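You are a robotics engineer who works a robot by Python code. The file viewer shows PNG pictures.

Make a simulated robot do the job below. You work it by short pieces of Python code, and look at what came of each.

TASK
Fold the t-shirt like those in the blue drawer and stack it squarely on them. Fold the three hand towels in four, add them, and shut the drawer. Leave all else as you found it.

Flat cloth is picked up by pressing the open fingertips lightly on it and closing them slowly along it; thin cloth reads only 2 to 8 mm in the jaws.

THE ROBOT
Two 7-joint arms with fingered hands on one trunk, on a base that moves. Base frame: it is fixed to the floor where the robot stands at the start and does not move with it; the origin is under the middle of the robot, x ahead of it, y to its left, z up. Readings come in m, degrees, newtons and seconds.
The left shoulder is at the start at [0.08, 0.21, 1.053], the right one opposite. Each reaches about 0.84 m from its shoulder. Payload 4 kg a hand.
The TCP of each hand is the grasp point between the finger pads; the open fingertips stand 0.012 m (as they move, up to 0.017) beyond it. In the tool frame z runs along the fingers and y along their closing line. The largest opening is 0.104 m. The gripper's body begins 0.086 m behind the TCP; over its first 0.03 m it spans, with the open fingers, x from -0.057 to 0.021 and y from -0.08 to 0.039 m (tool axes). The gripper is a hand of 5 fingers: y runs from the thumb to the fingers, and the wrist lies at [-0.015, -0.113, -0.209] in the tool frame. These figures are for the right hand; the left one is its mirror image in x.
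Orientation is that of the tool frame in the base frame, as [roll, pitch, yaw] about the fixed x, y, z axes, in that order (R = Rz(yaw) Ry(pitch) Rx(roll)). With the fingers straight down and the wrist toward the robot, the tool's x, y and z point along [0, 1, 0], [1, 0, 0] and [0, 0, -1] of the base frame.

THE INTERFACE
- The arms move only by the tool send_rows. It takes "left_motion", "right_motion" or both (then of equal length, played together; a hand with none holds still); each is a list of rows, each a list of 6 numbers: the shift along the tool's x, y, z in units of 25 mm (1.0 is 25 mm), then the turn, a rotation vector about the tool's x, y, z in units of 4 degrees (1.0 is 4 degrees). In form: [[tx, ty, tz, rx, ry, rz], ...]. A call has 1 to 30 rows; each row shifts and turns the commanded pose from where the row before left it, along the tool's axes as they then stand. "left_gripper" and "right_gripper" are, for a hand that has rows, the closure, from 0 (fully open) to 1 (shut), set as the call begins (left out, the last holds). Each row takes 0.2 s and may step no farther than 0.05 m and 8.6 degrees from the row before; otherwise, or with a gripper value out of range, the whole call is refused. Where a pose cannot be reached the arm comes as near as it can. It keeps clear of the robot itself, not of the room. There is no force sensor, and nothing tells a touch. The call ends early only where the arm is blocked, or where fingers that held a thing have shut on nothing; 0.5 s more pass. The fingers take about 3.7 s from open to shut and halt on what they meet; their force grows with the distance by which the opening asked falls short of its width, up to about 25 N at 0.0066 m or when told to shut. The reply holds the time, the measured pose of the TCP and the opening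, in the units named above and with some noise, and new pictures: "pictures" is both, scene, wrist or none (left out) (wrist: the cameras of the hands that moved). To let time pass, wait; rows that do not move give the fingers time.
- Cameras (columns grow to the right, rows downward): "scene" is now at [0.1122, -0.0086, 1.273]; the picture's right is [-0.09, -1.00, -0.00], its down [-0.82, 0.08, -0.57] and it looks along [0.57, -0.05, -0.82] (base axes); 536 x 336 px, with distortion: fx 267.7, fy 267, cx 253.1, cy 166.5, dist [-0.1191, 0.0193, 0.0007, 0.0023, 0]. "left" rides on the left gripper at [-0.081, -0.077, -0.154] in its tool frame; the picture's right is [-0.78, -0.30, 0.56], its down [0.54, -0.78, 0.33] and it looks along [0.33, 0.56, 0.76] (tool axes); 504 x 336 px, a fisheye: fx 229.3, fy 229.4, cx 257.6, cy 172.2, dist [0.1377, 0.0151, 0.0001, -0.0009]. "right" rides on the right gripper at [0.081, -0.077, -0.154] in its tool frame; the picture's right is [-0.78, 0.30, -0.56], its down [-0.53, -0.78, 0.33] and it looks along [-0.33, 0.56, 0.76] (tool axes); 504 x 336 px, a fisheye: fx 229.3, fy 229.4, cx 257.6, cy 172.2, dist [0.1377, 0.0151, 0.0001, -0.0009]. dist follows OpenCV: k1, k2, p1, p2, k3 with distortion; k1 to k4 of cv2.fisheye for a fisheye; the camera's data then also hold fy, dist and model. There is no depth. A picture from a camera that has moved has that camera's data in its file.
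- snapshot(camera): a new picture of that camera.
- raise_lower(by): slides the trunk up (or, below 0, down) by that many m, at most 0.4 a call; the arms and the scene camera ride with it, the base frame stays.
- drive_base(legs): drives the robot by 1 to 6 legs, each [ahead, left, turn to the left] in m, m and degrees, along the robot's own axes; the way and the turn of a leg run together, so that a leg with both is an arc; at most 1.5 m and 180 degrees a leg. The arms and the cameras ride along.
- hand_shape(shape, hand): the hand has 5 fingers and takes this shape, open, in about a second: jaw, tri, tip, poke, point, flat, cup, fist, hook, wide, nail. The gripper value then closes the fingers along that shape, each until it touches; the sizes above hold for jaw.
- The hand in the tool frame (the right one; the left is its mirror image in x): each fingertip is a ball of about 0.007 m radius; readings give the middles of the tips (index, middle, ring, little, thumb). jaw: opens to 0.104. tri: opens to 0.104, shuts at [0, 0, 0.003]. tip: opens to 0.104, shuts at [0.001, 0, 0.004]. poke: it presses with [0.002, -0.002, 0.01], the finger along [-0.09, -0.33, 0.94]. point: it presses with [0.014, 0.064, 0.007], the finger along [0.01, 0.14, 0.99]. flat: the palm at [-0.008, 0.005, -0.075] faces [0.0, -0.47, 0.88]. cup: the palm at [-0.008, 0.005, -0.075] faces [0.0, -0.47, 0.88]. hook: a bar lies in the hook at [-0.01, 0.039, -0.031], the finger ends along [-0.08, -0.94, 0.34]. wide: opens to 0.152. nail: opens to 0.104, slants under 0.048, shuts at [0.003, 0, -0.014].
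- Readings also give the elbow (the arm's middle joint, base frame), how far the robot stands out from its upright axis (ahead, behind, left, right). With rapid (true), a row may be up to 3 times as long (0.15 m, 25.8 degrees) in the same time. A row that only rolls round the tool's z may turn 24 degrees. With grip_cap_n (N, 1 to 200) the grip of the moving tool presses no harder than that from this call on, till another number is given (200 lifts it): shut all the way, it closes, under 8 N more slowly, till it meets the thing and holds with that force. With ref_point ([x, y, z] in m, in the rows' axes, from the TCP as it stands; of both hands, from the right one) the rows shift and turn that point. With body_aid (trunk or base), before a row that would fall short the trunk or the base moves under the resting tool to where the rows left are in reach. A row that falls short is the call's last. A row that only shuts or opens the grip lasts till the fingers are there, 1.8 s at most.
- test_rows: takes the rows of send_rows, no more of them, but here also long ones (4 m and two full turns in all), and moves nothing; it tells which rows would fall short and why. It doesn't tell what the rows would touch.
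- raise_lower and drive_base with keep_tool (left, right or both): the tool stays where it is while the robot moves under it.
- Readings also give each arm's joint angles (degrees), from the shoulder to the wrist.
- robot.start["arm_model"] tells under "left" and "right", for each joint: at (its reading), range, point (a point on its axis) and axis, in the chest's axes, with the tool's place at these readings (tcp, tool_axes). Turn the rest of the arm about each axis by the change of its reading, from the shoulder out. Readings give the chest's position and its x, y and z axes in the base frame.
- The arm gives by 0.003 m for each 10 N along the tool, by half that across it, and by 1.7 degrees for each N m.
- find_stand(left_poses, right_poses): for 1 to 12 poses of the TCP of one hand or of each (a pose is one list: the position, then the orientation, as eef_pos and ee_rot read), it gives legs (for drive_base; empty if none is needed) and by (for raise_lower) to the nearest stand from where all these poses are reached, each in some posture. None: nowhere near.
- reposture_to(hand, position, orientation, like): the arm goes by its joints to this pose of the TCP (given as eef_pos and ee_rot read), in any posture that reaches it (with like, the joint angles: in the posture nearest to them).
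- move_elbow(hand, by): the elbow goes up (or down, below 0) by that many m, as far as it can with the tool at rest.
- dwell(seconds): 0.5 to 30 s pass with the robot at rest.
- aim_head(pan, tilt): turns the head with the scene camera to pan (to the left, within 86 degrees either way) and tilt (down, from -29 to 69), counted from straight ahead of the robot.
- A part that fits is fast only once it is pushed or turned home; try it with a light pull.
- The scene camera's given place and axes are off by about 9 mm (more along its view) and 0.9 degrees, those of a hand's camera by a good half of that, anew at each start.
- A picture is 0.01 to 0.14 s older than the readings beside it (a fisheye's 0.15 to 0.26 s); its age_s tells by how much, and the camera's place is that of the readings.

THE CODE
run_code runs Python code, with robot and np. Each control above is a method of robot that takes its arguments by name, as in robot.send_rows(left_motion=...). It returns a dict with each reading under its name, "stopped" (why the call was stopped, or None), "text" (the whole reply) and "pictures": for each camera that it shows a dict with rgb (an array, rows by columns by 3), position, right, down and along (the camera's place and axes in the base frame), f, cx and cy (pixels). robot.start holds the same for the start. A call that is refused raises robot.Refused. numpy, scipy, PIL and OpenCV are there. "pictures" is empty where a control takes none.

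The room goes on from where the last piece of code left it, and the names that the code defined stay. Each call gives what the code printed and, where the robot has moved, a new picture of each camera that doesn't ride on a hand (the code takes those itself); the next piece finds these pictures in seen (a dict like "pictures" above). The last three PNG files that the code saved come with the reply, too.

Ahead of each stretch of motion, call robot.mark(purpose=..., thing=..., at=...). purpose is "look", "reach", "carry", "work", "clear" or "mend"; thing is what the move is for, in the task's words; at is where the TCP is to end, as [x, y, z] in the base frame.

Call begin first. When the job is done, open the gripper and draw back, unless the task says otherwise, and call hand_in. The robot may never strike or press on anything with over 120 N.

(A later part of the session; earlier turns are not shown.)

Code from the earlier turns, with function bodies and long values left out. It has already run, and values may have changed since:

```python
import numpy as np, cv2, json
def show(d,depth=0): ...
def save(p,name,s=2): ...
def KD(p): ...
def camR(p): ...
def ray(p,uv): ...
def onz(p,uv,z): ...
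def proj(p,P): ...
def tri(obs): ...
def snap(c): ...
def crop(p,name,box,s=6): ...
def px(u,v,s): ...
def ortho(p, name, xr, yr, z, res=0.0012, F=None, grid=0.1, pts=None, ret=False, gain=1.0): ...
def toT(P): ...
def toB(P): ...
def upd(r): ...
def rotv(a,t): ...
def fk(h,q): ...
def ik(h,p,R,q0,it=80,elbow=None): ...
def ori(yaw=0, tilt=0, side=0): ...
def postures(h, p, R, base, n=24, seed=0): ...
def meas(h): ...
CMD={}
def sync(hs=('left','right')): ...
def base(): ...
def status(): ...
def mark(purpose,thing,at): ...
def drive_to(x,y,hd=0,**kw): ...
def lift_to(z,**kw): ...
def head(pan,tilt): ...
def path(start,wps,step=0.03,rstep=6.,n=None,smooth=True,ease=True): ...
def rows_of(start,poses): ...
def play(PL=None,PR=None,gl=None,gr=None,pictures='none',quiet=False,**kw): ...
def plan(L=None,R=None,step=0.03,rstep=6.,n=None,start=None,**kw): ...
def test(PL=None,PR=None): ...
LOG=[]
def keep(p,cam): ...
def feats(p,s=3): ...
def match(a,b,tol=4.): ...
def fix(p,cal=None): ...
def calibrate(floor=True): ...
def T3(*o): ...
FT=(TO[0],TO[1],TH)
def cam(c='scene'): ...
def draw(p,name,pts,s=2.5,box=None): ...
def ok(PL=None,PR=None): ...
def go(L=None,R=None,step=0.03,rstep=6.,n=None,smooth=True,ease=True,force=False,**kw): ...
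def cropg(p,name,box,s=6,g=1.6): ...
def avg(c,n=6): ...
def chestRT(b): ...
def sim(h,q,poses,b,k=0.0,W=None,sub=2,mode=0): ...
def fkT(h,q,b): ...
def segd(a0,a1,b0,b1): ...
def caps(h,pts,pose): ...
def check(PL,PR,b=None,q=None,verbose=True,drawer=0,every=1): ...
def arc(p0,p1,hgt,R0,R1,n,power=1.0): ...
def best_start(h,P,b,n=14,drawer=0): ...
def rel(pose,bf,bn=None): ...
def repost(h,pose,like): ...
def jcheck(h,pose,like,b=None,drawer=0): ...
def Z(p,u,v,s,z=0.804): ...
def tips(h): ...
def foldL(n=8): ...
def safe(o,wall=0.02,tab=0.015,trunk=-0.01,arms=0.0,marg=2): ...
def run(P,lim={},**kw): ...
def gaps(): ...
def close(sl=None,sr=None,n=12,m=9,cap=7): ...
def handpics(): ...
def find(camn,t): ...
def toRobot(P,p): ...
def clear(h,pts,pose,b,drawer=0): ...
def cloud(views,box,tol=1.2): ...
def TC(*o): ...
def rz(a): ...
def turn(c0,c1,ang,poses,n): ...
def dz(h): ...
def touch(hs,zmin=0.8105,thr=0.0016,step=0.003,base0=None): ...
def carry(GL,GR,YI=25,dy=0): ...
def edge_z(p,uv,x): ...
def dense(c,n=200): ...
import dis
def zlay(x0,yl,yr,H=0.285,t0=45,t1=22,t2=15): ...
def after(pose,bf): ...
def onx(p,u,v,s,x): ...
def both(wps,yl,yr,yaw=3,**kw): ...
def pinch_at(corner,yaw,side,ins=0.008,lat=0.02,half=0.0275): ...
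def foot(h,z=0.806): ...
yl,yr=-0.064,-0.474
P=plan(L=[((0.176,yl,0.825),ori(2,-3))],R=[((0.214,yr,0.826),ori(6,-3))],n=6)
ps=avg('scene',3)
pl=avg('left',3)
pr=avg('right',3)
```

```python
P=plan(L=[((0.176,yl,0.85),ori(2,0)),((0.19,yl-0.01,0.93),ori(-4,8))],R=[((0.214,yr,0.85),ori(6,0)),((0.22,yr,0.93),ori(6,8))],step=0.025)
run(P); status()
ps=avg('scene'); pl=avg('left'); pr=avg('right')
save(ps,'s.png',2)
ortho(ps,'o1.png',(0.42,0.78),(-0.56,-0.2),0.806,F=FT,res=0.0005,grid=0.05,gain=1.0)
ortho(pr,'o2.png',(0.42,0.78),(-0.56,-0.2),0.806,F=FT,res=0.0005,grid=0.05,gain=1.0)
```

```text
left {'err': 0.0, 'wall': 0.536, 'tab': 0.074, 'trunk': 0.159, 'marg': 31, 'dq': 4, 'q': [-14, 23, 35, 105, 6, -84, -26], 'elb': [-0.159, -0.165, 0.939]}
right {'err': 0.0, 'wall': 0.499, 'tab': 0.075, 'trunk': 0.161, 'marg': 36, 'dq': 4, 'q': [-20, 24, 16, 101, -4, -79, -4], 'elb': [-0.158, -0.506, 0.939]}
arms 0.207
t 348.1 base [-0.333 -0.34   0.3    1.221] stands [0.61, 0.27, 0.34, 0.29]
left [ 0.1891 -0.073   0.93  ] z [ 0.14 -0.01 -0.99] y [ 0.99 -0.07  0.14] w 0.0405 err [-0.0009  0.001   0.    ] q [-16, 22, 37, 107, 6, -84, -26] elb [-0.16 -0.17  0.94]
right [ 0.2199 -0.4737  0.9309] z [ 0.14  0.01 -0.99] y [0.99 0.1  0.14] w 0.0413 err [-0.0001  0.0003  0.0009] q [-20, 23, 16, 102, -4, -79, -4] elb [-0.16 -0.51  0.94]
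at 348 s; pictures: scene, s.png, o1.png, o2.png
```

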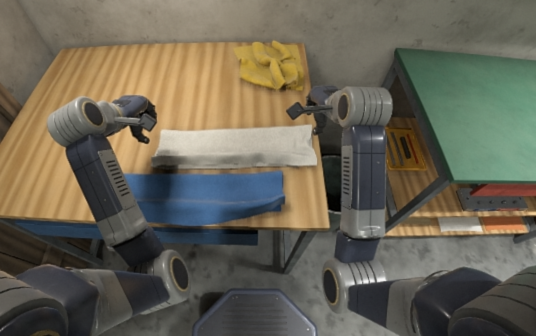

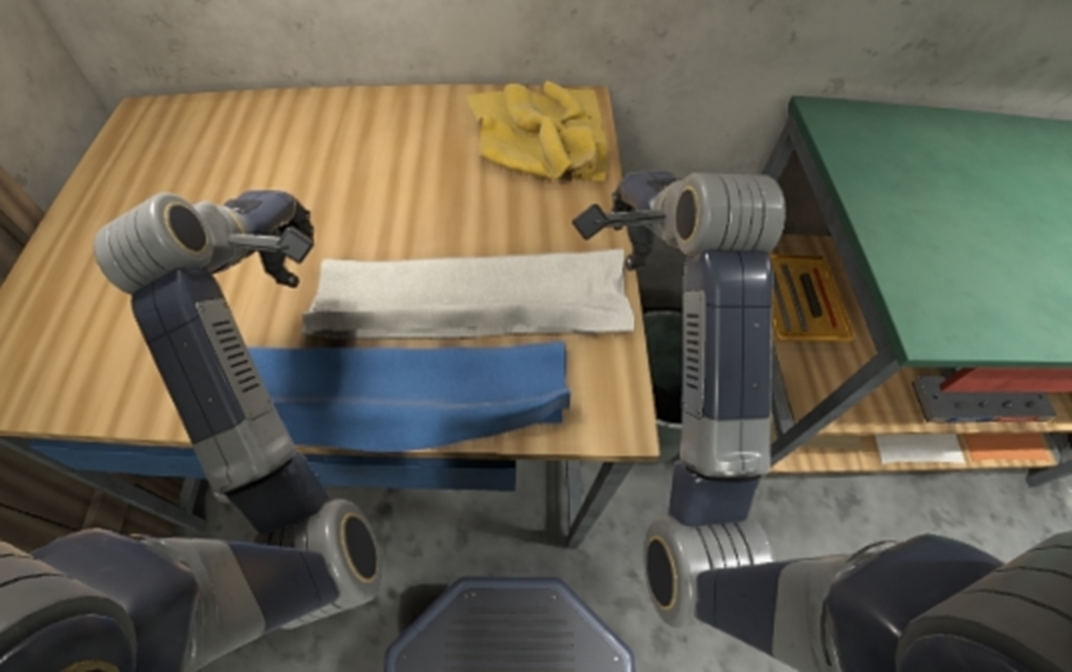

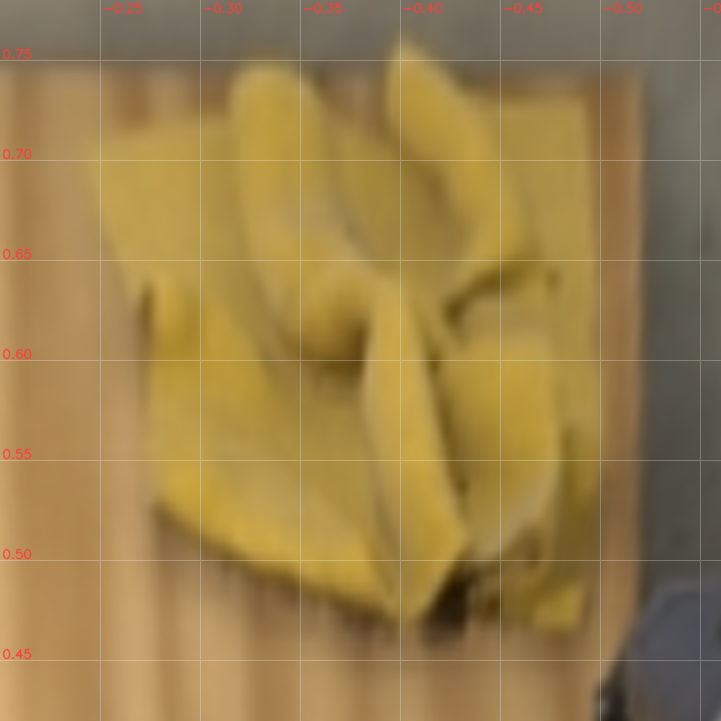

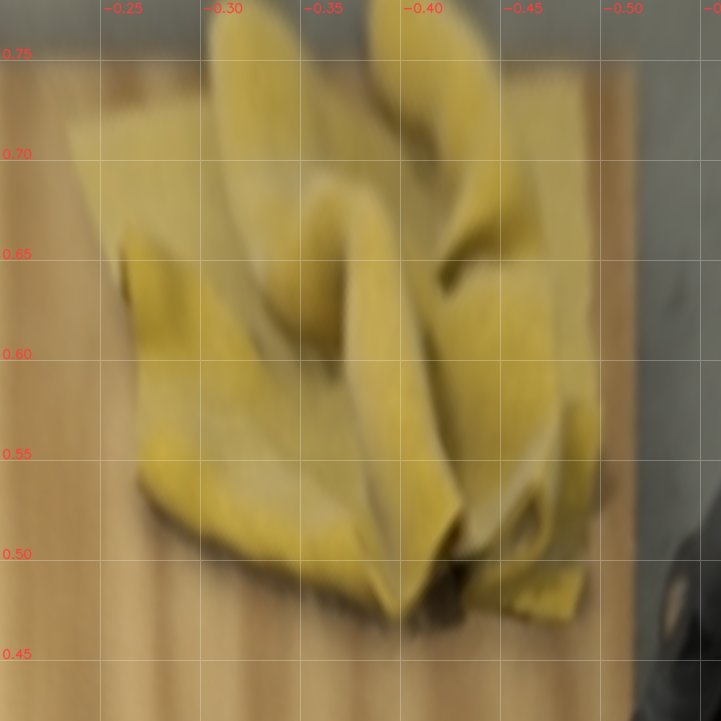

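```python
def zoomT(p,name,cT,half=70,s=7,g=1.0):
    u,v=np.array(proj(p,toB(np.array(cT,float)))).reshape(-1)
    u0=int(max(0,u-half)); v0=int(max(0,v-half*0.75)); box=(u0,v0,int(min(p['rgb'].shape[1],u+half)),int(min(p['rgb'].shape[0],v+half*0.75)))
    cropg(p,name,box,s,g); return box
pl=avg('left',12); pr=avg('right',12)
print(zoomT(pl,'l.png',(0.57,-0.36,0.81),80,7), zoomT(pr,'r.png',(0.55,-0.38,0.81),70,8))
c=[i for i,p in enumerate(LOG) if p['cam']=='left'][-8:]
print([(i,toT(LOG[i]['position']).round(2)) for i in c])
```

```text
(263, 0, 423, 78) (167, 32, 307, 137)
[(166, array([ 0.02, -0.15,  1.16])), (169, array([ 0.02, -0.15,  1.16])), (172, array([ 0.21, -0.14,  1.04])), (175, array([ 0.15, -0.15,  0.99])), (178, array([ 0.12, -0.15,  0.99])), (181, array([ 0.11, -0.15,  0.98])), (184, array([ 0.09, -0.15,  1.07])), (186, array([ 0.09, -0.15,  1.07]))]
at 348 s; pictures: l.png, r.png
```

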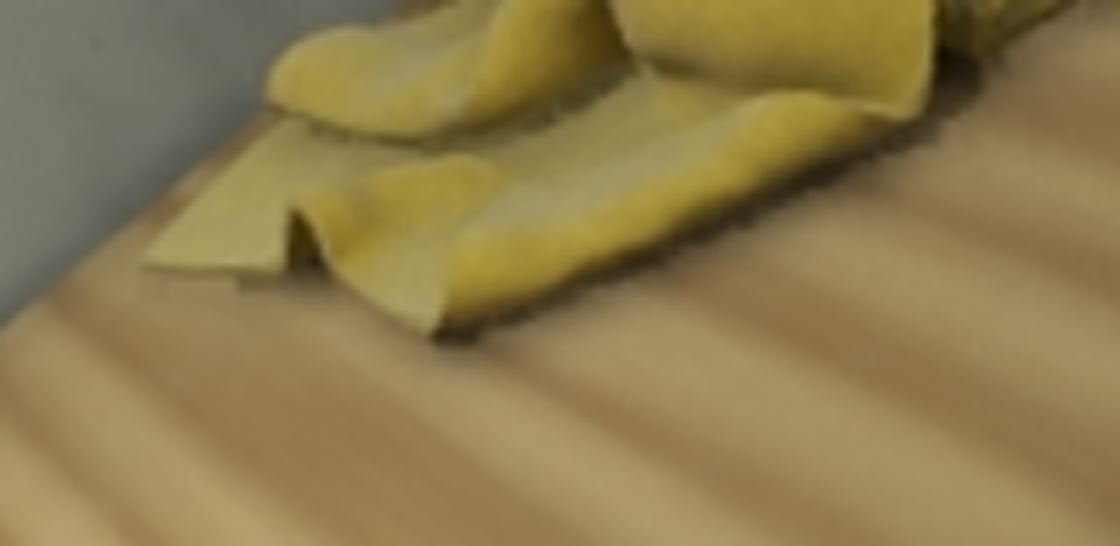

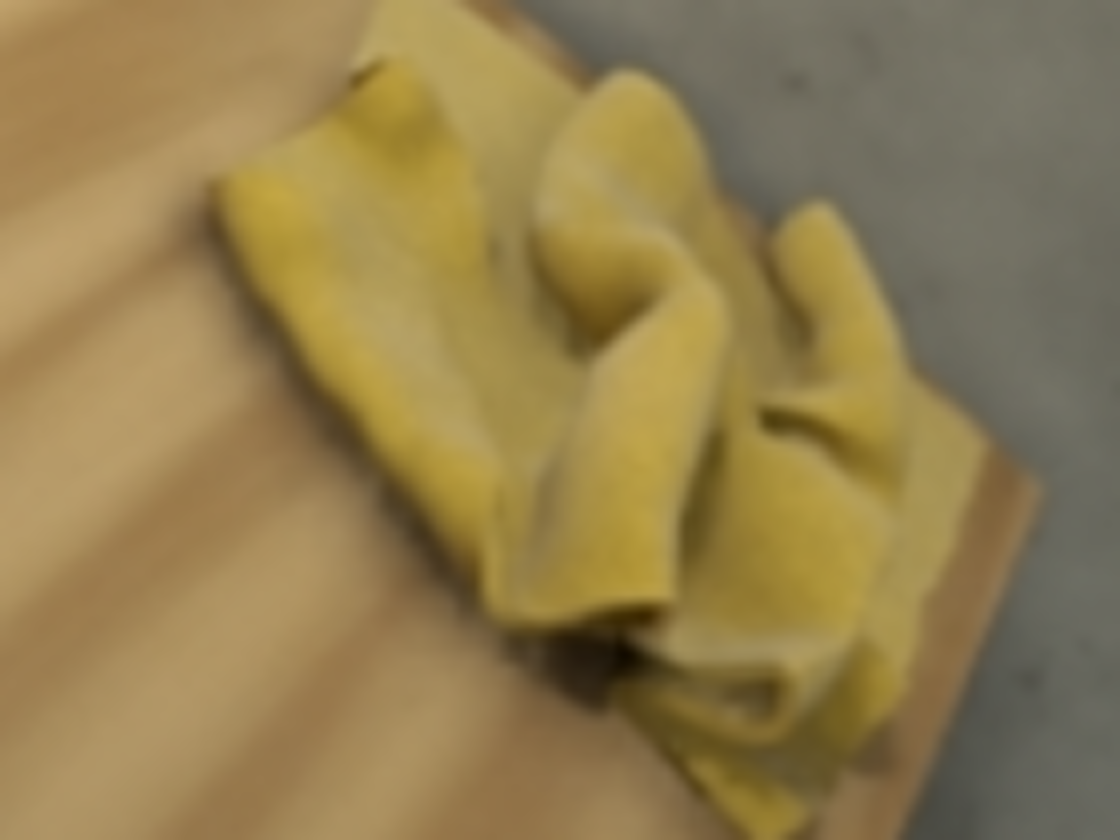

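```python
YL=np.array([0.533,-0.305]); YR=np.array([0.50,-0.478])
for bf in [(-0.17,-0.13,0,1.22),(-0.12,-0.13,0,1.22),(-0.15,-0.13,-15,1.22),(-0.15,-0.13,-25,1.22)]:
    L_=[((*YL,0.89),ori(-28)),((*YL,0.814),ori(-28)),((0.52,-0.27,0.86),ori(-22,3)),((0.49,-0.14,0.88),ori(-10,5)),((0.42,-0.02,1.0),ori(-6,25))]
    R_=[((0.42,-0.50,0.93),ori(0,5)),((0.42,-0.50,0.93),ori(0,5)),((*YR,0.88),ori(0)),((*YR,0.814),ori(0)),((0.42,-0.42,1.0),ori(4,25))]
    st={h:after(CMD[h],bf) for h in('left','right')}
    P=plan(L=L_,R=R_,start=st)
    print(bf); o=check(*P,b=bf)
    for h,pose in (('left',(np.r_[YL,0.814],ori(-28))),('right',(np.r_[YR,0.814],ori(0)))):
        W=pose[0]+pose[1]@np.array([0.015 if h=='left' else -0.015,-0.113,-0.209]); a=np.radians(bf[2]); s=1 if h=='left' else -1
        S=np.array([bf[0]+0.08*np.cos(a)-s*0.21*np.sin(a),bf[1]+0.08*np.sin(a)+s*0.21*np.cos(a),bf[3]]); print('  ',h,np.linalg.norm(W-S).round(3))
```

```text
(-0.17, -0.13, 0, 1.22)
left {'err': 0.062, 'wall': 0.179, 'tab': 0.052, 'trunk': 0.153, 'marg': 1, 'dq': 21, 'q': [-31, 27, 24, 104, -8, -66, -5], 'elb': [0.005, 0.013, 0.944]}
right {'err': 0.0, 'wall': 0.217, 'tab': 0.052, 'trunk': 0.165, 'marg': 33, 'dq': 8, 'q': [-1, 28, 25, 101, 17, -72, -28], 'elb': [0.034, -0.329, 0.948]}
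arms 0.01
   left 0.649
   right 0.538
(-0.12, -0.13, 0, 1.22)
left {'err': 0.01, 'wall': 0.179, 'tab': 0.055, 'trunk': 0.136, 'marg': 1, 'dq': 20, 'q': [-35, 19, 24, 114, -9, -69, -1], 'elb': [0.018, 0.029, 0.93]}
right {'err': 0.0, 'wall': 0.217, 'tab': 0.052, 'trunk': 0.164, 'marg': 28, 'dq': 7, 'q': [0, 21, 26, 112, 21, -76, -28], 'elb': [0.048, -0.33, 0.934]}
arms 0.012
   left 0.609
   right 0.495
(-0.15, -0.13, -15, 1.22)
left {'err': 0.0, 'wall': 0.179, 'tab': 0.054, 'trunk': 0.142, 'marg': 23, 'dq': 15, 'q': [-23, 15, 33, 120, -4, -70, -6], 'elb': [0.022, 0.006, 0.926]}
right {'err': 0.0, 'wall': 0.217, 'tab': 0.052, 'trunk': 0.166, 'marg': 28, 'dq': 9, 'q': [-14, 32, 18, 94, 15, -68, -24], 'elb': [0.015, -0.35, 0.957]}
arms 0.01
   left 0.578
   right 0.568
(-0.15, -0.13, -25, 1.22)
left {'err': 0.0, 'wall': 0.179, 'tab': 0.056, 'trunk': 0.135, 'marg': 21, 'dq': 11, 'q': [-16, 9, 41, 126, 1, -72, -8], 'elb': [0.027, -0.005, 0.922]}
right {'err': 0.006, 'wall': 0.217, 'tab': 0.052, 'trunk': 0.166, 'marg': 1, 'dq': 14, 'q': [-23, 38, 16, 85, 14, -63, -24], 'elb': [0.001, -0.354, 0.972]}
arms 0.025
   left 0.541
   right 0.603
at 348 s; pictures: none, as the robot has not moved
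```

```python
dis.dis(drive_to)
print([Z(ps,u,v,2,0.25).round(3)-np.r_[base()[:2],0] for u,v in ((458,578),(563,578),(625,645),(395,645))])
print(Z(ps,568,545,2,0.0),Z(ps,550,540,2,0.0))
```

```text
16           RESUME                   0

 17           LOAD_GLOBAL              1 (base + NULL)
              CALL                     0
              STORE_FAST               4 (b)
              LOAD_GLOBAL              2 (np)
              LOAD_ATTR                5 (radians + NULL|self)
              LOAD_FAST_LOAD_FAST     36 (hd, b)
              LOAD_CONST               1 (2)
              BINARY_SUBSCR
              BINARY_OP               10 (-)
              CALL                     1
              STORE_FAST               5 (th)
              LOAD_GLOBAL              2 (np)
              LOAD_ATTR                5 (radians + NULL|self)
              LOAD_FAST                4 (b)
              LOAD_CONST               1 (2)
              BINARY_SUBSCR
              CALL                     1
              LOAD_FAST                5 (th)
              LOAD_CONST               1 (2)
              BINARY_OP               11 (/)
              BINARY_OP                0 (+)
              STORE_FAST               6 (a)
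              LOAD_GLOBAL              2 (np)
              LOAD_ATTR                7 (array + NULL|self)
              LOAD_FAST_LOAD_FAST      4 (x, b)
              LOAD_CONST               2 (0)
              BINARY_SUBSCR
              BINARY_OP               10 (-)
              LOAD_FAST_LOAD_FAST     20 (y, b)
              LOAD_CONST               3 (1)
              BINARY_SUBSCR
              BINARY_OP               10 (-)
              BUILD_LIST               2
              CALL                     1
              STORE_FAST               7 (d)

 18           LOAD_GLOBAL              2 (np)
              LOAD_ATTR                7 (array + NULL|self)
              LOAD_GLOBAL              2 (np)
              LOAD_ATTR                9 (cos + NULL|self)
              LOAD_FAST                6 (a)
              CALL                     1
              LOAD_FAST                7 (d)
              LOAD_CONST               2 (0)
              BINARY_SUBSCR
              BINARY_OP                5 (*)
              LOAD_GLOBAL              2 (np)
              LOAD_ATTR               11 (sin + NULL|self)
              LOAD_FAST                6 (a)
              CALL                     1
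              LOAD_FAST                7 (d)
              LOAD_CONST               3 (1)
              BINARY_SUBSCR
              BINARY_OP                5 (*)
              BINARY_OP                0 (+)
              LOAD_GLOBAL              2 (np)
              LOAD_ATTR               11 (sin + NULL|self)
              LOAD_FAST                6 (a)
              CALL                     1
              UNARY_NEGATIVE
              LOAD_FAST                7 (d)
              LOAD_CONST               2 (0)
              BINARY_SUBSCR
              BINARY_OP                5 (*)
              LOAD_GLOBAL              2 (np)
              LOAD_ATTR                9 (cos + NULL|self)
              LOAD_FAST                6 (a)
              CALL                     1
              LOAD_FAST                7 (d)
              LOAD_CONST               3 (1)
              BINARY_SUBSCR
              BINARY_OP                5 (*)
              BINARY_OP                0 (+)
              BUILD_LIST               2
              CALL                     1
              LOAD_GLOBAL              2 (np)
              LOAD_ATTR               13 (sinc + NULL|self)
              LOAD_FAST                5 (th)
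              LOAD_CONST               1 (2)
              BINARY_OP               11 (/)
              LOAD_GLOBAL              2 (np)
              LOAD_ATTR               14 (pi)
              BINARY_OP               11 (/)
              CALL                     1
              BINARY_OP               11 (/)
              STORE_FAST               8 (l)

 19           LOAD_GLOBAL             17 (upd + NULL)
              LOAD_GLOBAL             18 (robot)
              LOAD_ATTR               20 (drive_base)
              PUSH_NULL
              LOAD_CONST               7 (())
              LOAD_CONST               4 ('legs')
              LOAD_GLOBAL             23 (float + NULL)
              LOAD_FAST                8 (l)
              LOAD_CONST               2 (0)
              BINARY_SUBSCR
              CALL                     1
              LOAD_GLOBAL             23 (float + NULL)
              LOAD_FAST                8 (l)
              LOAD_CONST               3 (1)
              BINARY_SUBSCR
              CALL                     1
              LOAD_GLOBAL             23 (float + NULL)
              LOAD_GLOBAL              2 (np)
              LOAD_ATTR               25 (degrees + NULL|self)
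              LOAD_FAST                5 (th)
              CALL                     1
              CALL                     1
              BUILD_LIST               3
              BUILD_LIST               1
              BUILD_MAP                1
              LOAD_FAST                3 (kw)
              DICT_MERGE               1
              CALL_FUNCTION_EX         1
              CALL                     1
              STORE_FAST               9 (r)
              LOAD_GLOBAL             27 (sync + NULL)
              CALL                     0
              POP_TOP

 20           LOAD_FAST                9 (r)
              LOAD_CONST               5 ('stopped')
              BINARY_SUBSCR
              TO_BOOL
              POP_JUMP_IF_FALSE       15 (to L1)
              LOAD_GLOBAL             29 (print + NULL)
              LOAD_CONST               6 ('STOPPED')
              LOAD_FAST                9 (r)
              LOAD_CONST               5 ('stopped')
              BINARY_SUBSCR
              CALL                     2
              POP_TOP

 21   L1:     LOAD_FAST                9 (r)
              RETURN_VALUE
[array([0.24102586, 0.11198285, 0.25      ]), array([ 0.24402586, -0.10401715,  0.25      ]), array([ 0.11602586, -0.22201715,  0.25      ]), array([0.11002586, 0.23098285, 0.25      ])]
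[ 0.0196 -0.4832  0.    ] [ 0.032  -0.4374  0.    ]
at 348 s; pictures: none, as the robot has not moved
```

```python
mark('reach','yellow hand towel',(0.533,-0.305,0.814))
drive_to(-0.135,-0.125,-15); status()
P=plan(L=[((0.49,-0.2,0.92),ori(-25,3)),((0.527,-0.302,0.87),ori(-28))],R=[((0.40,-0.49,0.92),ori(0,4)),((0.43,-0.515,0.90),ori(5,3))],step=0.028)
o=check(*P); print(safe(o))
```

```text
t 350.6 base [ -0.133  -0.128 -15.4     1.221] stands [0.61, 0.27, 0.34, 0.29]
left [ 0.4427 -0.0076  0.9289] z [ 0.13 -0.05 -0.99] y [ 0.93 -0.33  0.14] w 0.0405 err [0. 0. 0.] q [-16, 22, 37, 107, 6, -84, -26] elb [ 0.08 -0.    0.94]
right [ 0.3659 -0.4018  0.93  ] z [ 0.13 -0.02 -0.99] y [ 0.98 -0.16  0.14] w 0.0413 err [0. 0. 0.] q [-20, 23, 16, 102, -4, -79, -4] elb [-0.01 -0.33  0.94]
left {'err': 0.0, 'wall': 0.185, 'tab': 0.081, 'trunk': 0.162, 'marg': 32, 'dq': 9, 'q': [-27, 54, 23, 43, -17, -58, -1], 'elb': [0.166, -0.107, 1.032]}
right {'err': 0.0, 'wall': 0.289, 'tab': 0.081, 'trunk': 0.164, 'marg': 35, 'dq': 4, 'q': [-2, 43, 19, 67, 10, -76, -36], 'elb': [0.074, -0.39, 0.989]}
arms 0.088
True
at 351 s; pictures: scene
```

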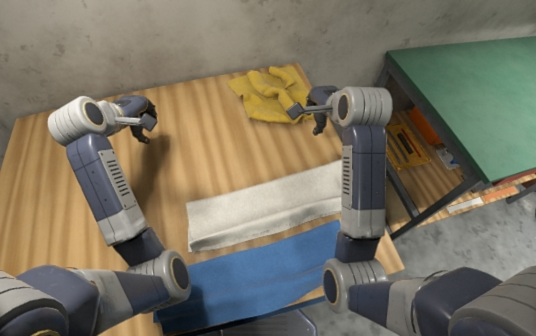

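```python
run(P); status()
pl=avg('left'); pr=avg('right')
c=meas('left')[0]
ortho(pl,'left.png',(c[0]-0.08,c[0]+0.12),(c[1]-0.11,c[1]+0.09),0.81,F=FT,res=0.00025,grid=0.02,pts=foot('left',0.81))
save(pl,'l.png',2); save(pr,'r.png',2)
```

```text
left {'err': 0.0, 'wall': 0.185, 'tab': 0.081, 'trunk': 0.162, 'marg': 32, 'dq': 9, 'q': [-27, 54, 23, 43, -17, -58, -1], 'elb': [0.166, -0.107, 1.032]}
right {'err': 0.0, 'wall': 0.289, 'tab': 0.081, 'trunk': 0.164, 'marg': 35, 'dq': 4, 'q': [-2, 43, 19, 67, 10, -76, -36], 'elb': [0.074, -0.39, 0.989]}
arms 0.088
t 353.7 base [ -0.133  -0.128 -15.4     1.221] stands [0.75, 0.27, 0.3, 0.34]
left [ 0.5261 -0.3034  0.8706] z [ 0.  0. -1.] y [ 0.88 -0.47 -0.  ] w 0.0405 err [-0.0009 -0.0014  0.0006] q [-28, 54, 22, 46, -17, -60, 0] elb [ 0.17 -0.1   1.03]
right [ 0.4293 -0.5156  0.9008] z [ 0.06  0.01 -1.  ] y [0.99 0.09 0.06] w 0.0413 err [-0.0007 -0.0006  0.0008] q [-1, 42, 19, 70, 11, -77, -36] elb [ 0.07 -0.39  0.98]
at 354 s; pictures: scene, left.png, l.png, r.png
```

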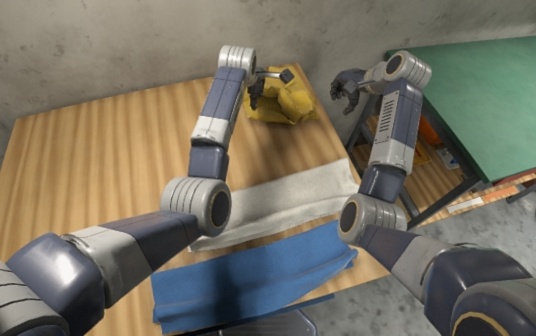

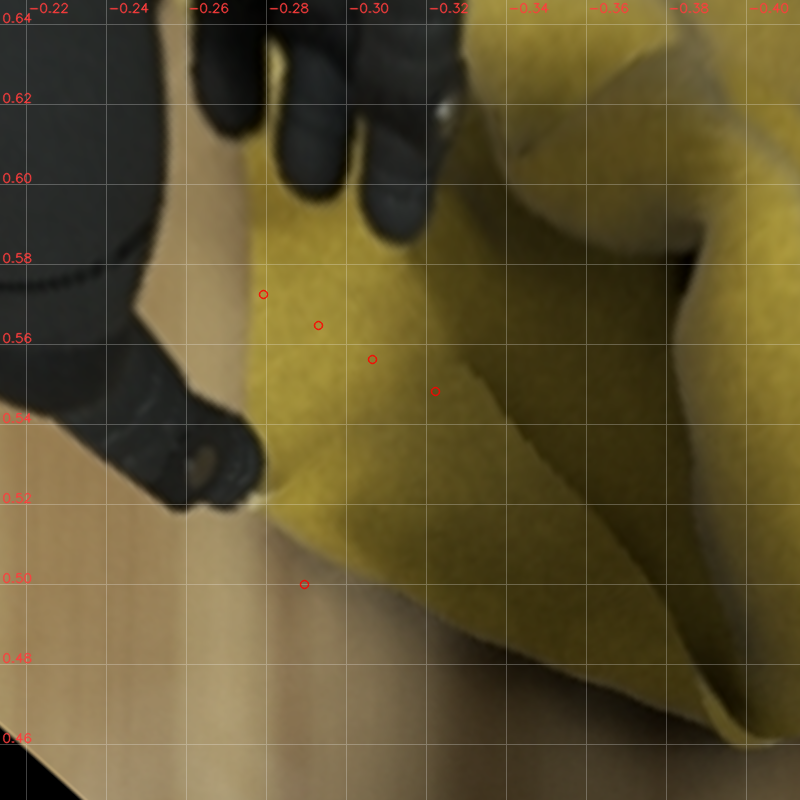

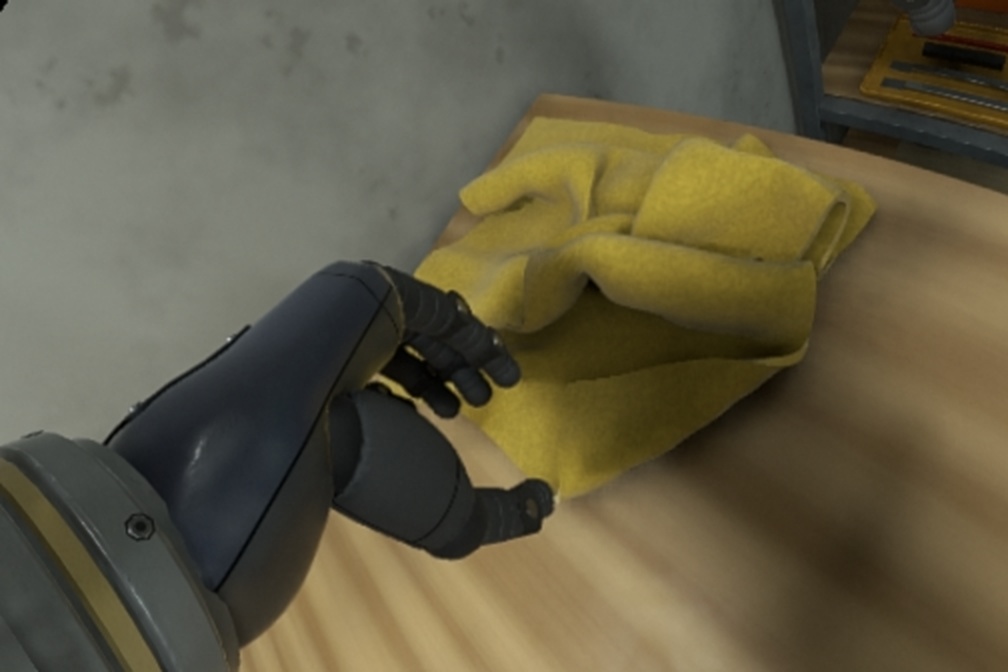

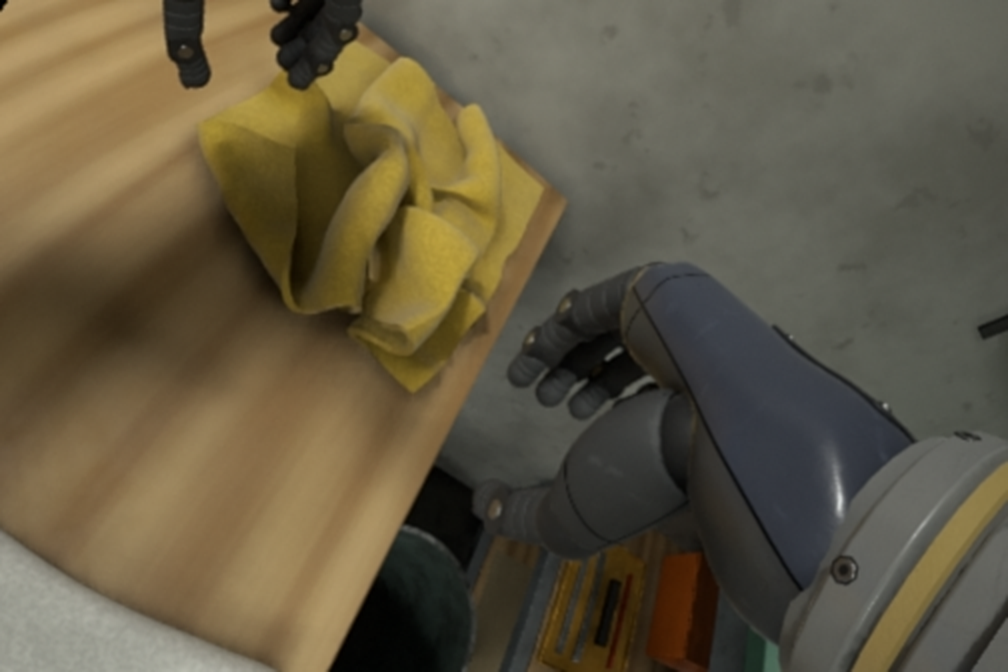

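```python
pl=avg('left',10); pr=avg('right',10)
cropg(pl,'l.png',(235,115,425,265),6,1.5); cropg(pr,'r.png',(90,25,260,205),6,1.5)
print('corner',T3((pl,566,383,2),(pr,296,148,2)))
print('foldL',T3((pl,558,495,2),(pr,200,122,2)))
print('NR',T3((pl,877,205,2),(pr,413,392,2)))
print('turn',T3((pl,800,358,2),(pr,295,308,2)))
rc=dense(np.array([(296,148),(296,190),(296,230),(291,270),(292,300)])/2)
for u,v in ((600,379),(650,369),(700,360),(750,359)):
    zs=np.arange(0.80,0.86,0.001); d=[np.min(np.linalg.norm(rc-np.array(proj(pr,toB(Z(pl,u,v,2,z)))).reshape(-1),axis=1)) for z in zs]
    print(Z(pl,u,v,2,zs[int(np.argmin(d))]),round(min(d),2))
```

```text
corner (array([ 0.5503, -0.3301,  0.8212]), [[-0.5, -1.1], [-0.9, 0.3]])
foldL (array([ 0.512 , -0.2849,  0.8299]), [[-0.1, -0.3], [-0.3, 0.0]])
NR (array([ 0.4639, -0.4851,  0.8098]), [[-0.6, -1.0], [-0.9, 0.4]])
turn (array([ 0.4614, -0.4002,  0.8109]), [[-1.0, -2.5], [-2.1, 0.6]])
[ 0.5454 -0.3412  0.8   ] 0.36
[ 0.5221 -0.3602  0.803 ] 0.08
[ 0.4973 -0.3752  0.815 ] 0.17
[ 0.4782 -0.3874  0.812 ] 0.04
at 354 s; pictures: l.png, r.png
```

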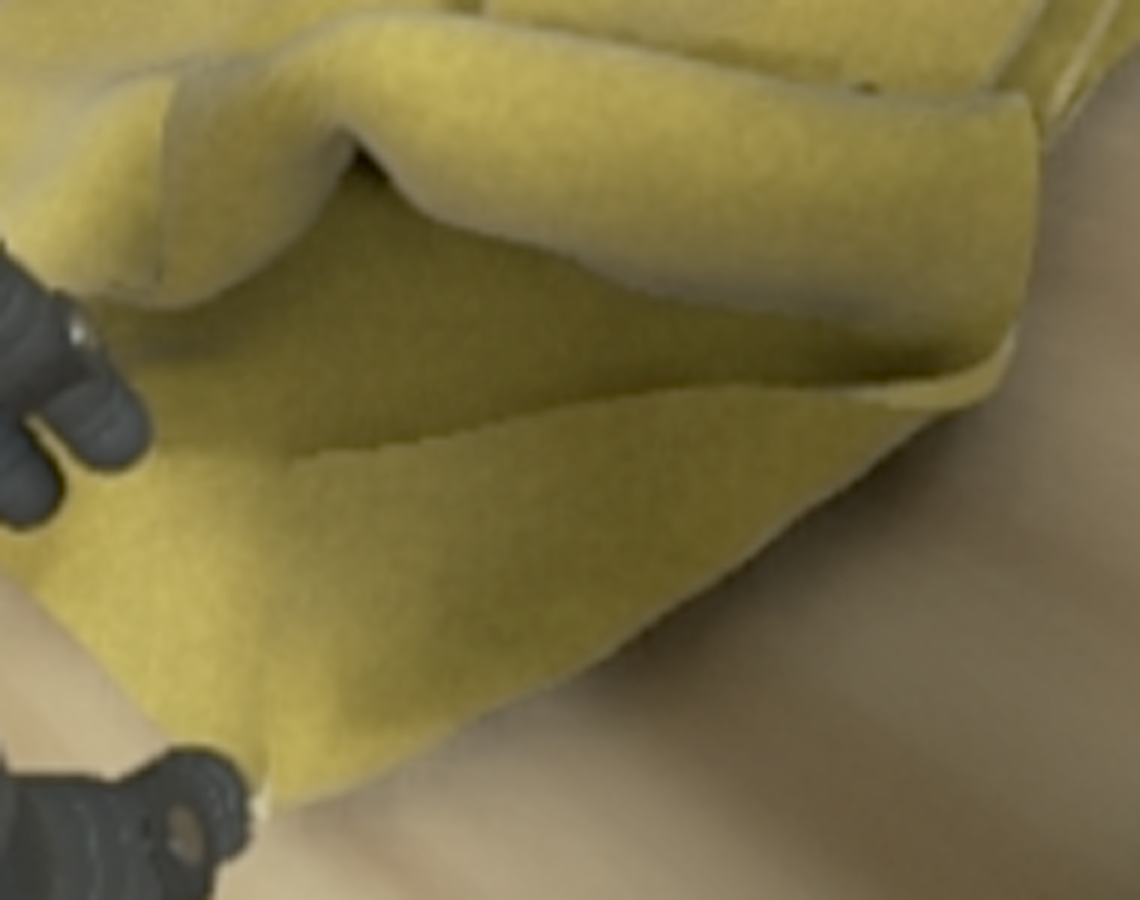

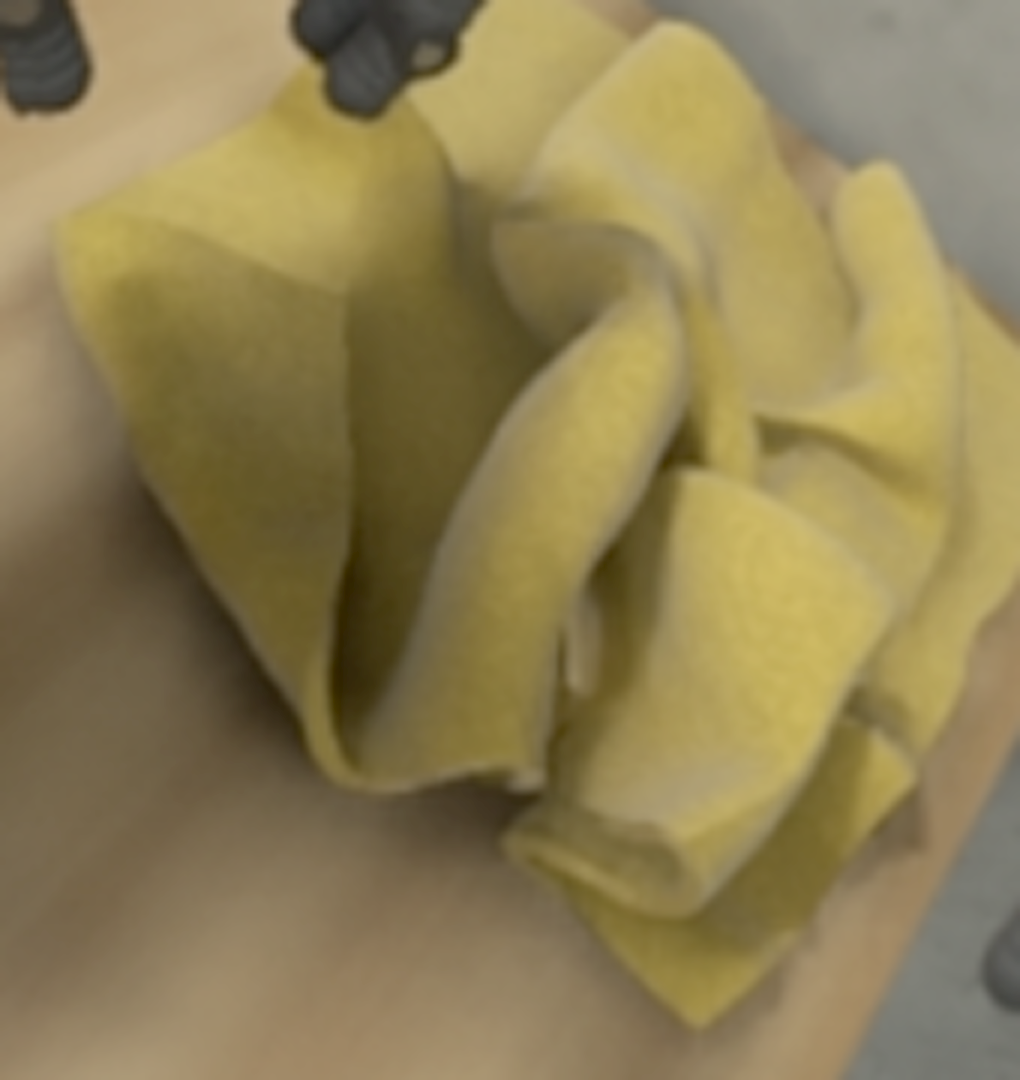

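```python
n_=np.array([0.883,-0.469])
a=np.array([0.543,-0.326])+0.0175*n_
mark('work','yellow hand towel, turning back its folded corner',(*(a-0.135*n_),0.83))
P1=path(CMD['left'],[((a[0]-0.005,a[1]+0.003,0.85),ori(-28)),((*a,0.83),ori(-28))],n=5)
P2=path(P1[-1],[((*(a-0.002*n_),0.8185),ori(-28))],n=2)
P3=[(np.r_[a-s*n_,0.8175],ori(-28)) for s in np.arange(0.01,0.125,0.0115)]
P4=[(np.r_[a-0.132*n_,0.826],ori(-28)),(np.r_[a-0.128*n_,0.845],ori(-28))]
print(a,len(P1+P2+P3+P4))
run((P1+P2+P3+P4,None),gl=0.8); status()
pl=avg('left',4); pr=avg('right',4)
save(pl,'l.png',2); save(pr,'r.png',2)
```

```text
[ 0.5584525 -0.3342075] 19
left {'err': 0.0, 'wall': 0.154, 'tab': 0.055, 'trunk': 0.151, 'marg': 2, 'dq': 10, 'q': [-35, 36, 23, 69, -14, -66, 0], 'elb': [0.097, -0.075, 0.968]}
right {'err': 0.0, 'wall': 0.299, 'tab': 0.126, 'trunk': 0.198, 'marg': 38, 'dq': 0, 'q': [-1, 42, 19, 70, 11, -77, -36], 'elb': [0.069, -0.391, 0.986]}
arms 0.097
Traceback (most recent call last):
  File "code129", line 9, in <module>
    run((P1+P2+P3+P4,None),gl=0.8); status()
    ~~~^^^^^^^^^^^^^^^^^^^^^^^^^^^
  File "code42", line 8, in run
    if not safe(o,**{k:v for k,v in lim.items() if k!='drawer'}): raise RuntimeError('clearance')
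                                                                  ^^^^^^^^^^^^^^^^^^^^^^^^^^^^^^^
RuntimeError: clearance
at 354 s; pictures: none, as the robot has not moved
```

```python
R5=ori(-28,5)
P1=path(CMD['left'],[((a[0]-0.005,a[1]+0.003,0.85),R5),((*a,0.83),R5)],n=5)
P2=path(P1[-1],[((*(a-0.002*n_),0.8195),R5)],n=2)
ss=np.arange(0.01,0.125,0.0115)
P3=[(np.r_[a-s*n_,0.8188-0.0013*min(1,s/0.05)],ori(-28,5*(1-min(1,s/0.05)))) for s in ss]
P4=[(np.r_[a-0.132*n_,0.826],ori(-28)),(np.r_[a-0.128*n_,0.845],ori(-28))]
run((P1+P2+P3+P4,None),gl=0.8); status()
pl=avg('left',4); pr=avg('right',4)
save(pl,'l.png',2); save(pr,'r.png',2)
```

```text
left {'err': 0.0, 'wall': 0.159, 'tab': 0.055, 'trunk': 0.151, 'marg': 17, 'dq': 7, 'q': [-35, 36, 23, 69, -14, -66, 0], 'elb': [0.097, -0.075, 0.968]}
right {'err': 0.0, 'wall': 0.299, 'tab': 0.126, 'trunk': 0.198, 'marg': 38, 'dq': 0, 'q': [-1, 42, 19, 70, 11, -77, -36], 'elb': [0.069, -0.391, 0.986]}
arms 0.096
t 358.0 base [ -0.133  -0.128 -15.4     1.221] stands [0.71, 0.27, 0.3, 0.34]
left [ 0.4447 -0.2752  0.845 ] z [ 0. -0. -1.] y [ 0.88 -0.47  0.  ] w 0.0213 err [-0.0007 -0.001   0.    ] q [-36, 36, 23, 71, -14, -66, 1] elb [ 0.1  -0.07  0.97]
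right [ 0.4295 -0.5164  0.8995] z [ 0.06  0.01 -1.  ] y [0.99 0.09 0.06] w 0.0413 err [-0.0005 -0.0014 -0.0005] q [-1, 42, 19, 70, 11, -77, -36] elb [ 0.07 -0.39  0.98]
at 358 s; pictures: scene, l.png, r.png
```

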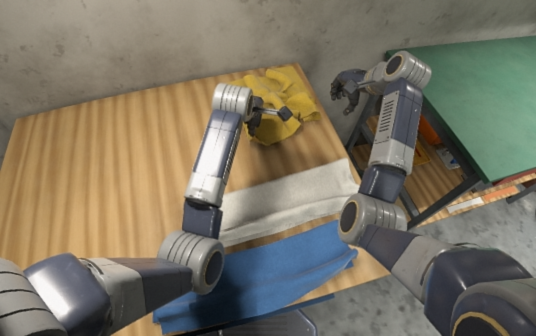

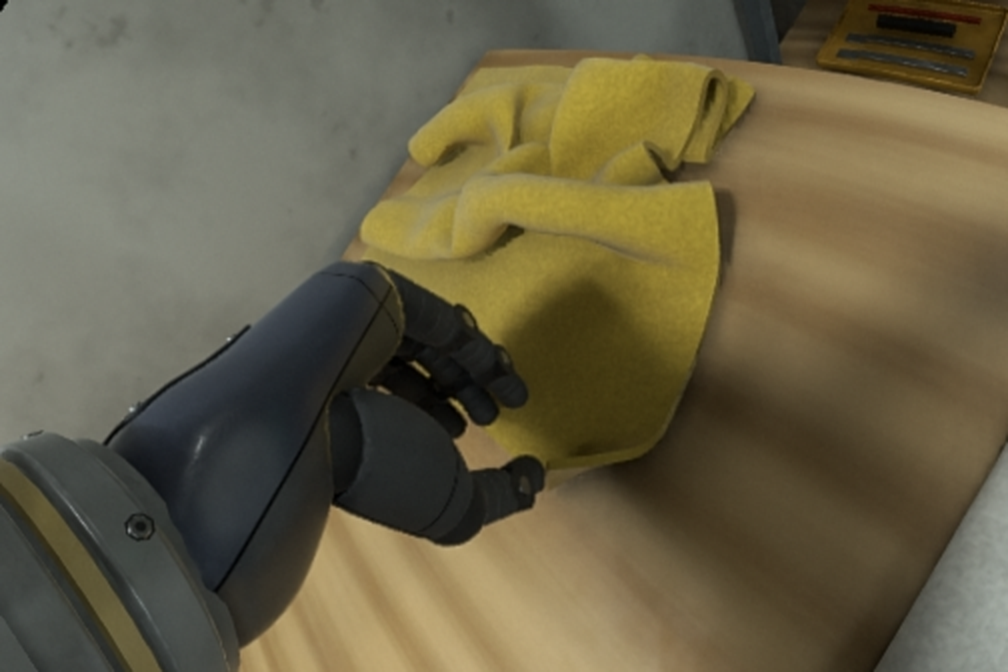

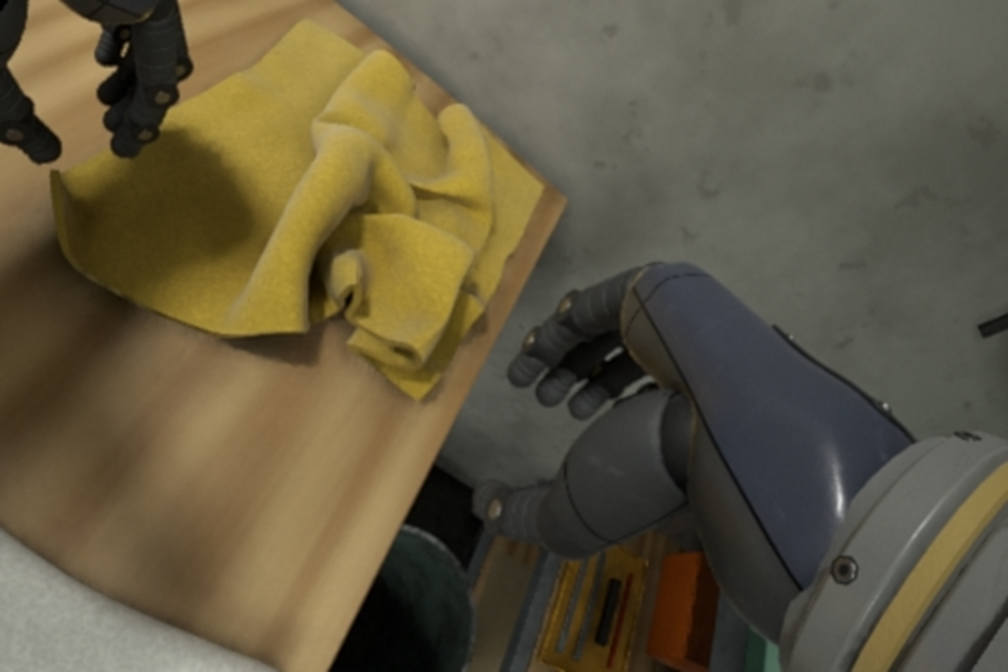

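```python
pl=avg('left',10); pr=avg('right',10)
cropg(pl,'l.png',(225,180,355,265),8,1.6); cropg(pr,'r.png',(0,50,110,160),8,1.6)
print('tip',T3((pl,545,468,2),(pr,53,172,2)))
print('bend',T3((pl,645,455,2),(pr,66,258,2)))
p,R=meas('left'); print(np.round([p+R@t for t in tips('left')],4))
ortho(pl,'left.png',(0.38,0.6),(-0.44,-0.2),0.806,F=FT,res=0.0003,grid=0.02,pts=foot('left',0.806),gain=1.3)
```

```text
tip (array([ 0.4269, -0.2704,  0.836 ]), [[0.1, 0.1], [0.1, -0.1]])
bend (array([ 0.4057, -0.297 ,  0.8101]), [[-0.8, -0.4], [-0.4, 0.6]])
[[ 0.4568 -0.2885  0.8414]
 [ 0.4657 -0.2739  0.8413]
 [ 0.4736 -0.2598  0.8447]
 [ 0.4827 -0.2469  0.8569]
 [ 0.4282 -0.2668  0.8419]]
at 358 s; pictures: l.png, r.png, left.png
```

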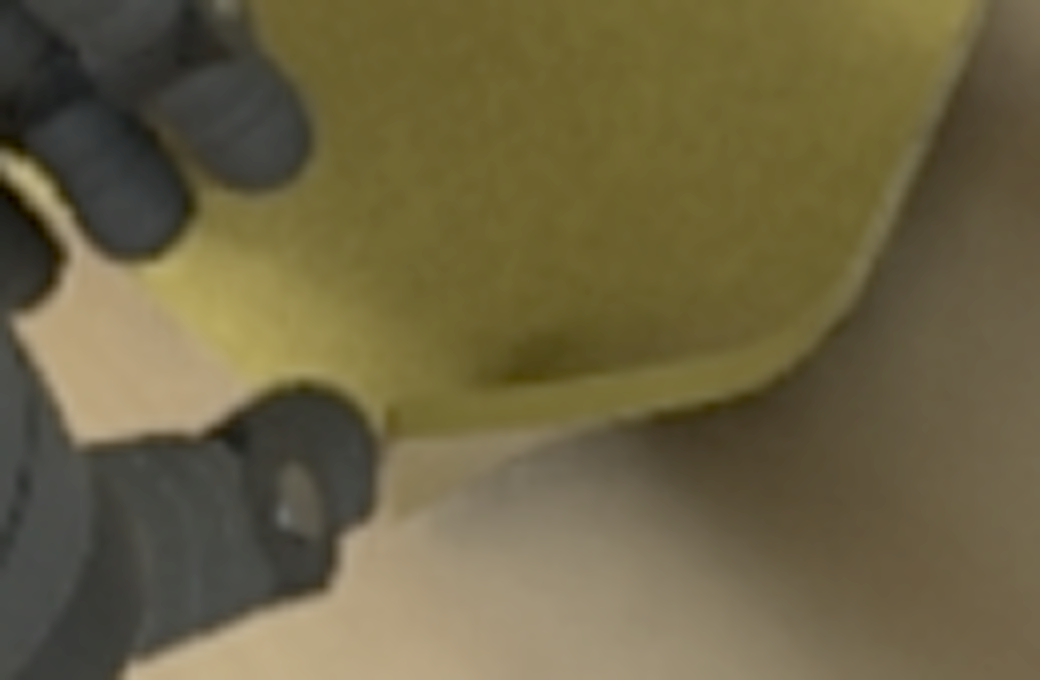

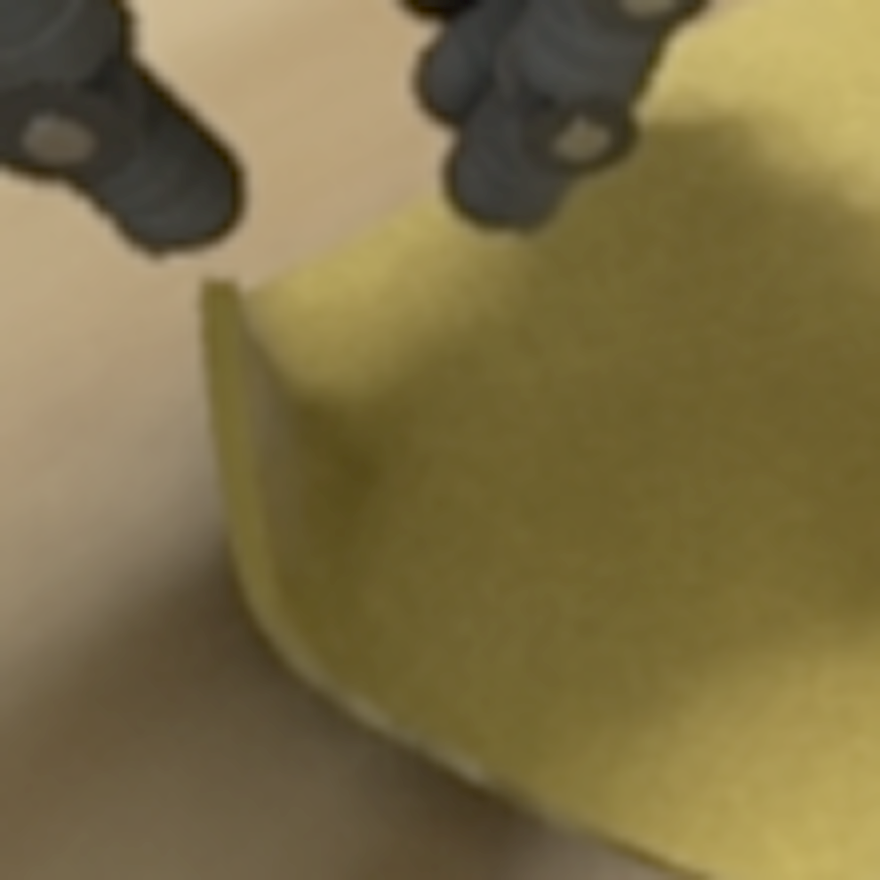

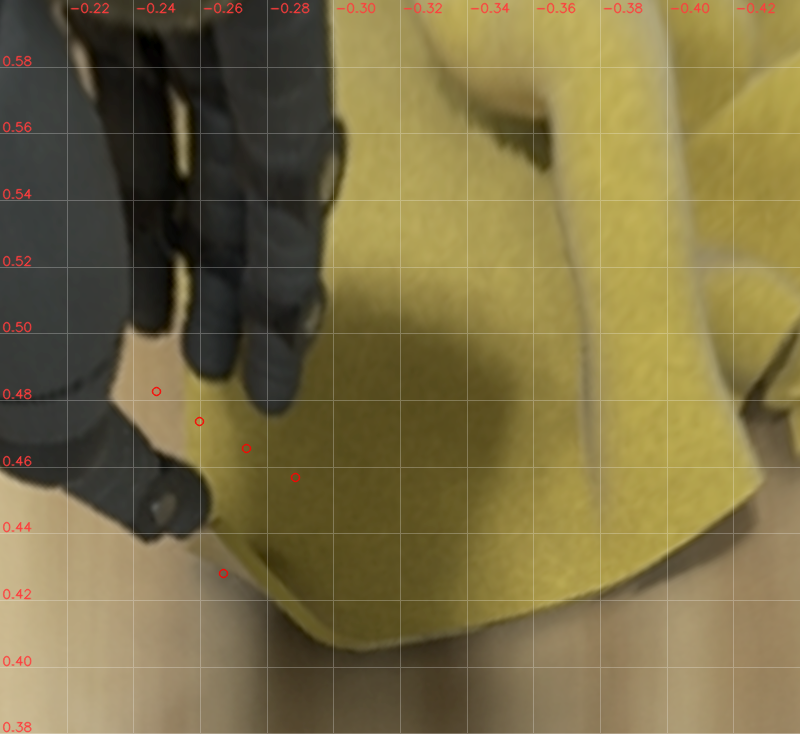

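```python
YL=np.array([0.4235,-0.2775])
mark('reach','yellow hand towel, near-left corner',(*YL,0.813))
P=plan(L=[((0.43,-0.276,0.846),ori(-32)),((*YL,0.835),ori(-35)),((*YL,0.8135),ori(-35))],n=7)
run(P,gl=0.6); gaps()
pl=avg('left',3); pr=avg('right',3)
cropg(pl,'l.png',(190,140,380,290),5,1.5); cropg(pr,'r.png',(0,30,150,180),5,1.5)
```

```text
left {'err': 0.0, 'wall': 0.271, 'tab': 0.051, 'trunk': 0.15, 'marg': 48, 'dq': 2, 'q': [-35, 32, 23, 70, -8, -62, -6], 'elb': [0.082, -0.06, 0.956]}
right {'err': 0.0, 'wall': 0.298, 'tab': 0.126, 'trunk': 0.198, 'marg': 38, 'dq': 0, 'q': [-1, 42, 19, 70, 11, -77, -36], 'elb': [0.069, -0.391, 0.986]}
arms 0.101
left gap idx/mid-thumb 0.0548 0.0552 dz 0.0008 | right gap idx/mid-thumb 0.0565 0.0572 dz 0.0 |
at 360 s; pictures: scene, l.png, r.png
```

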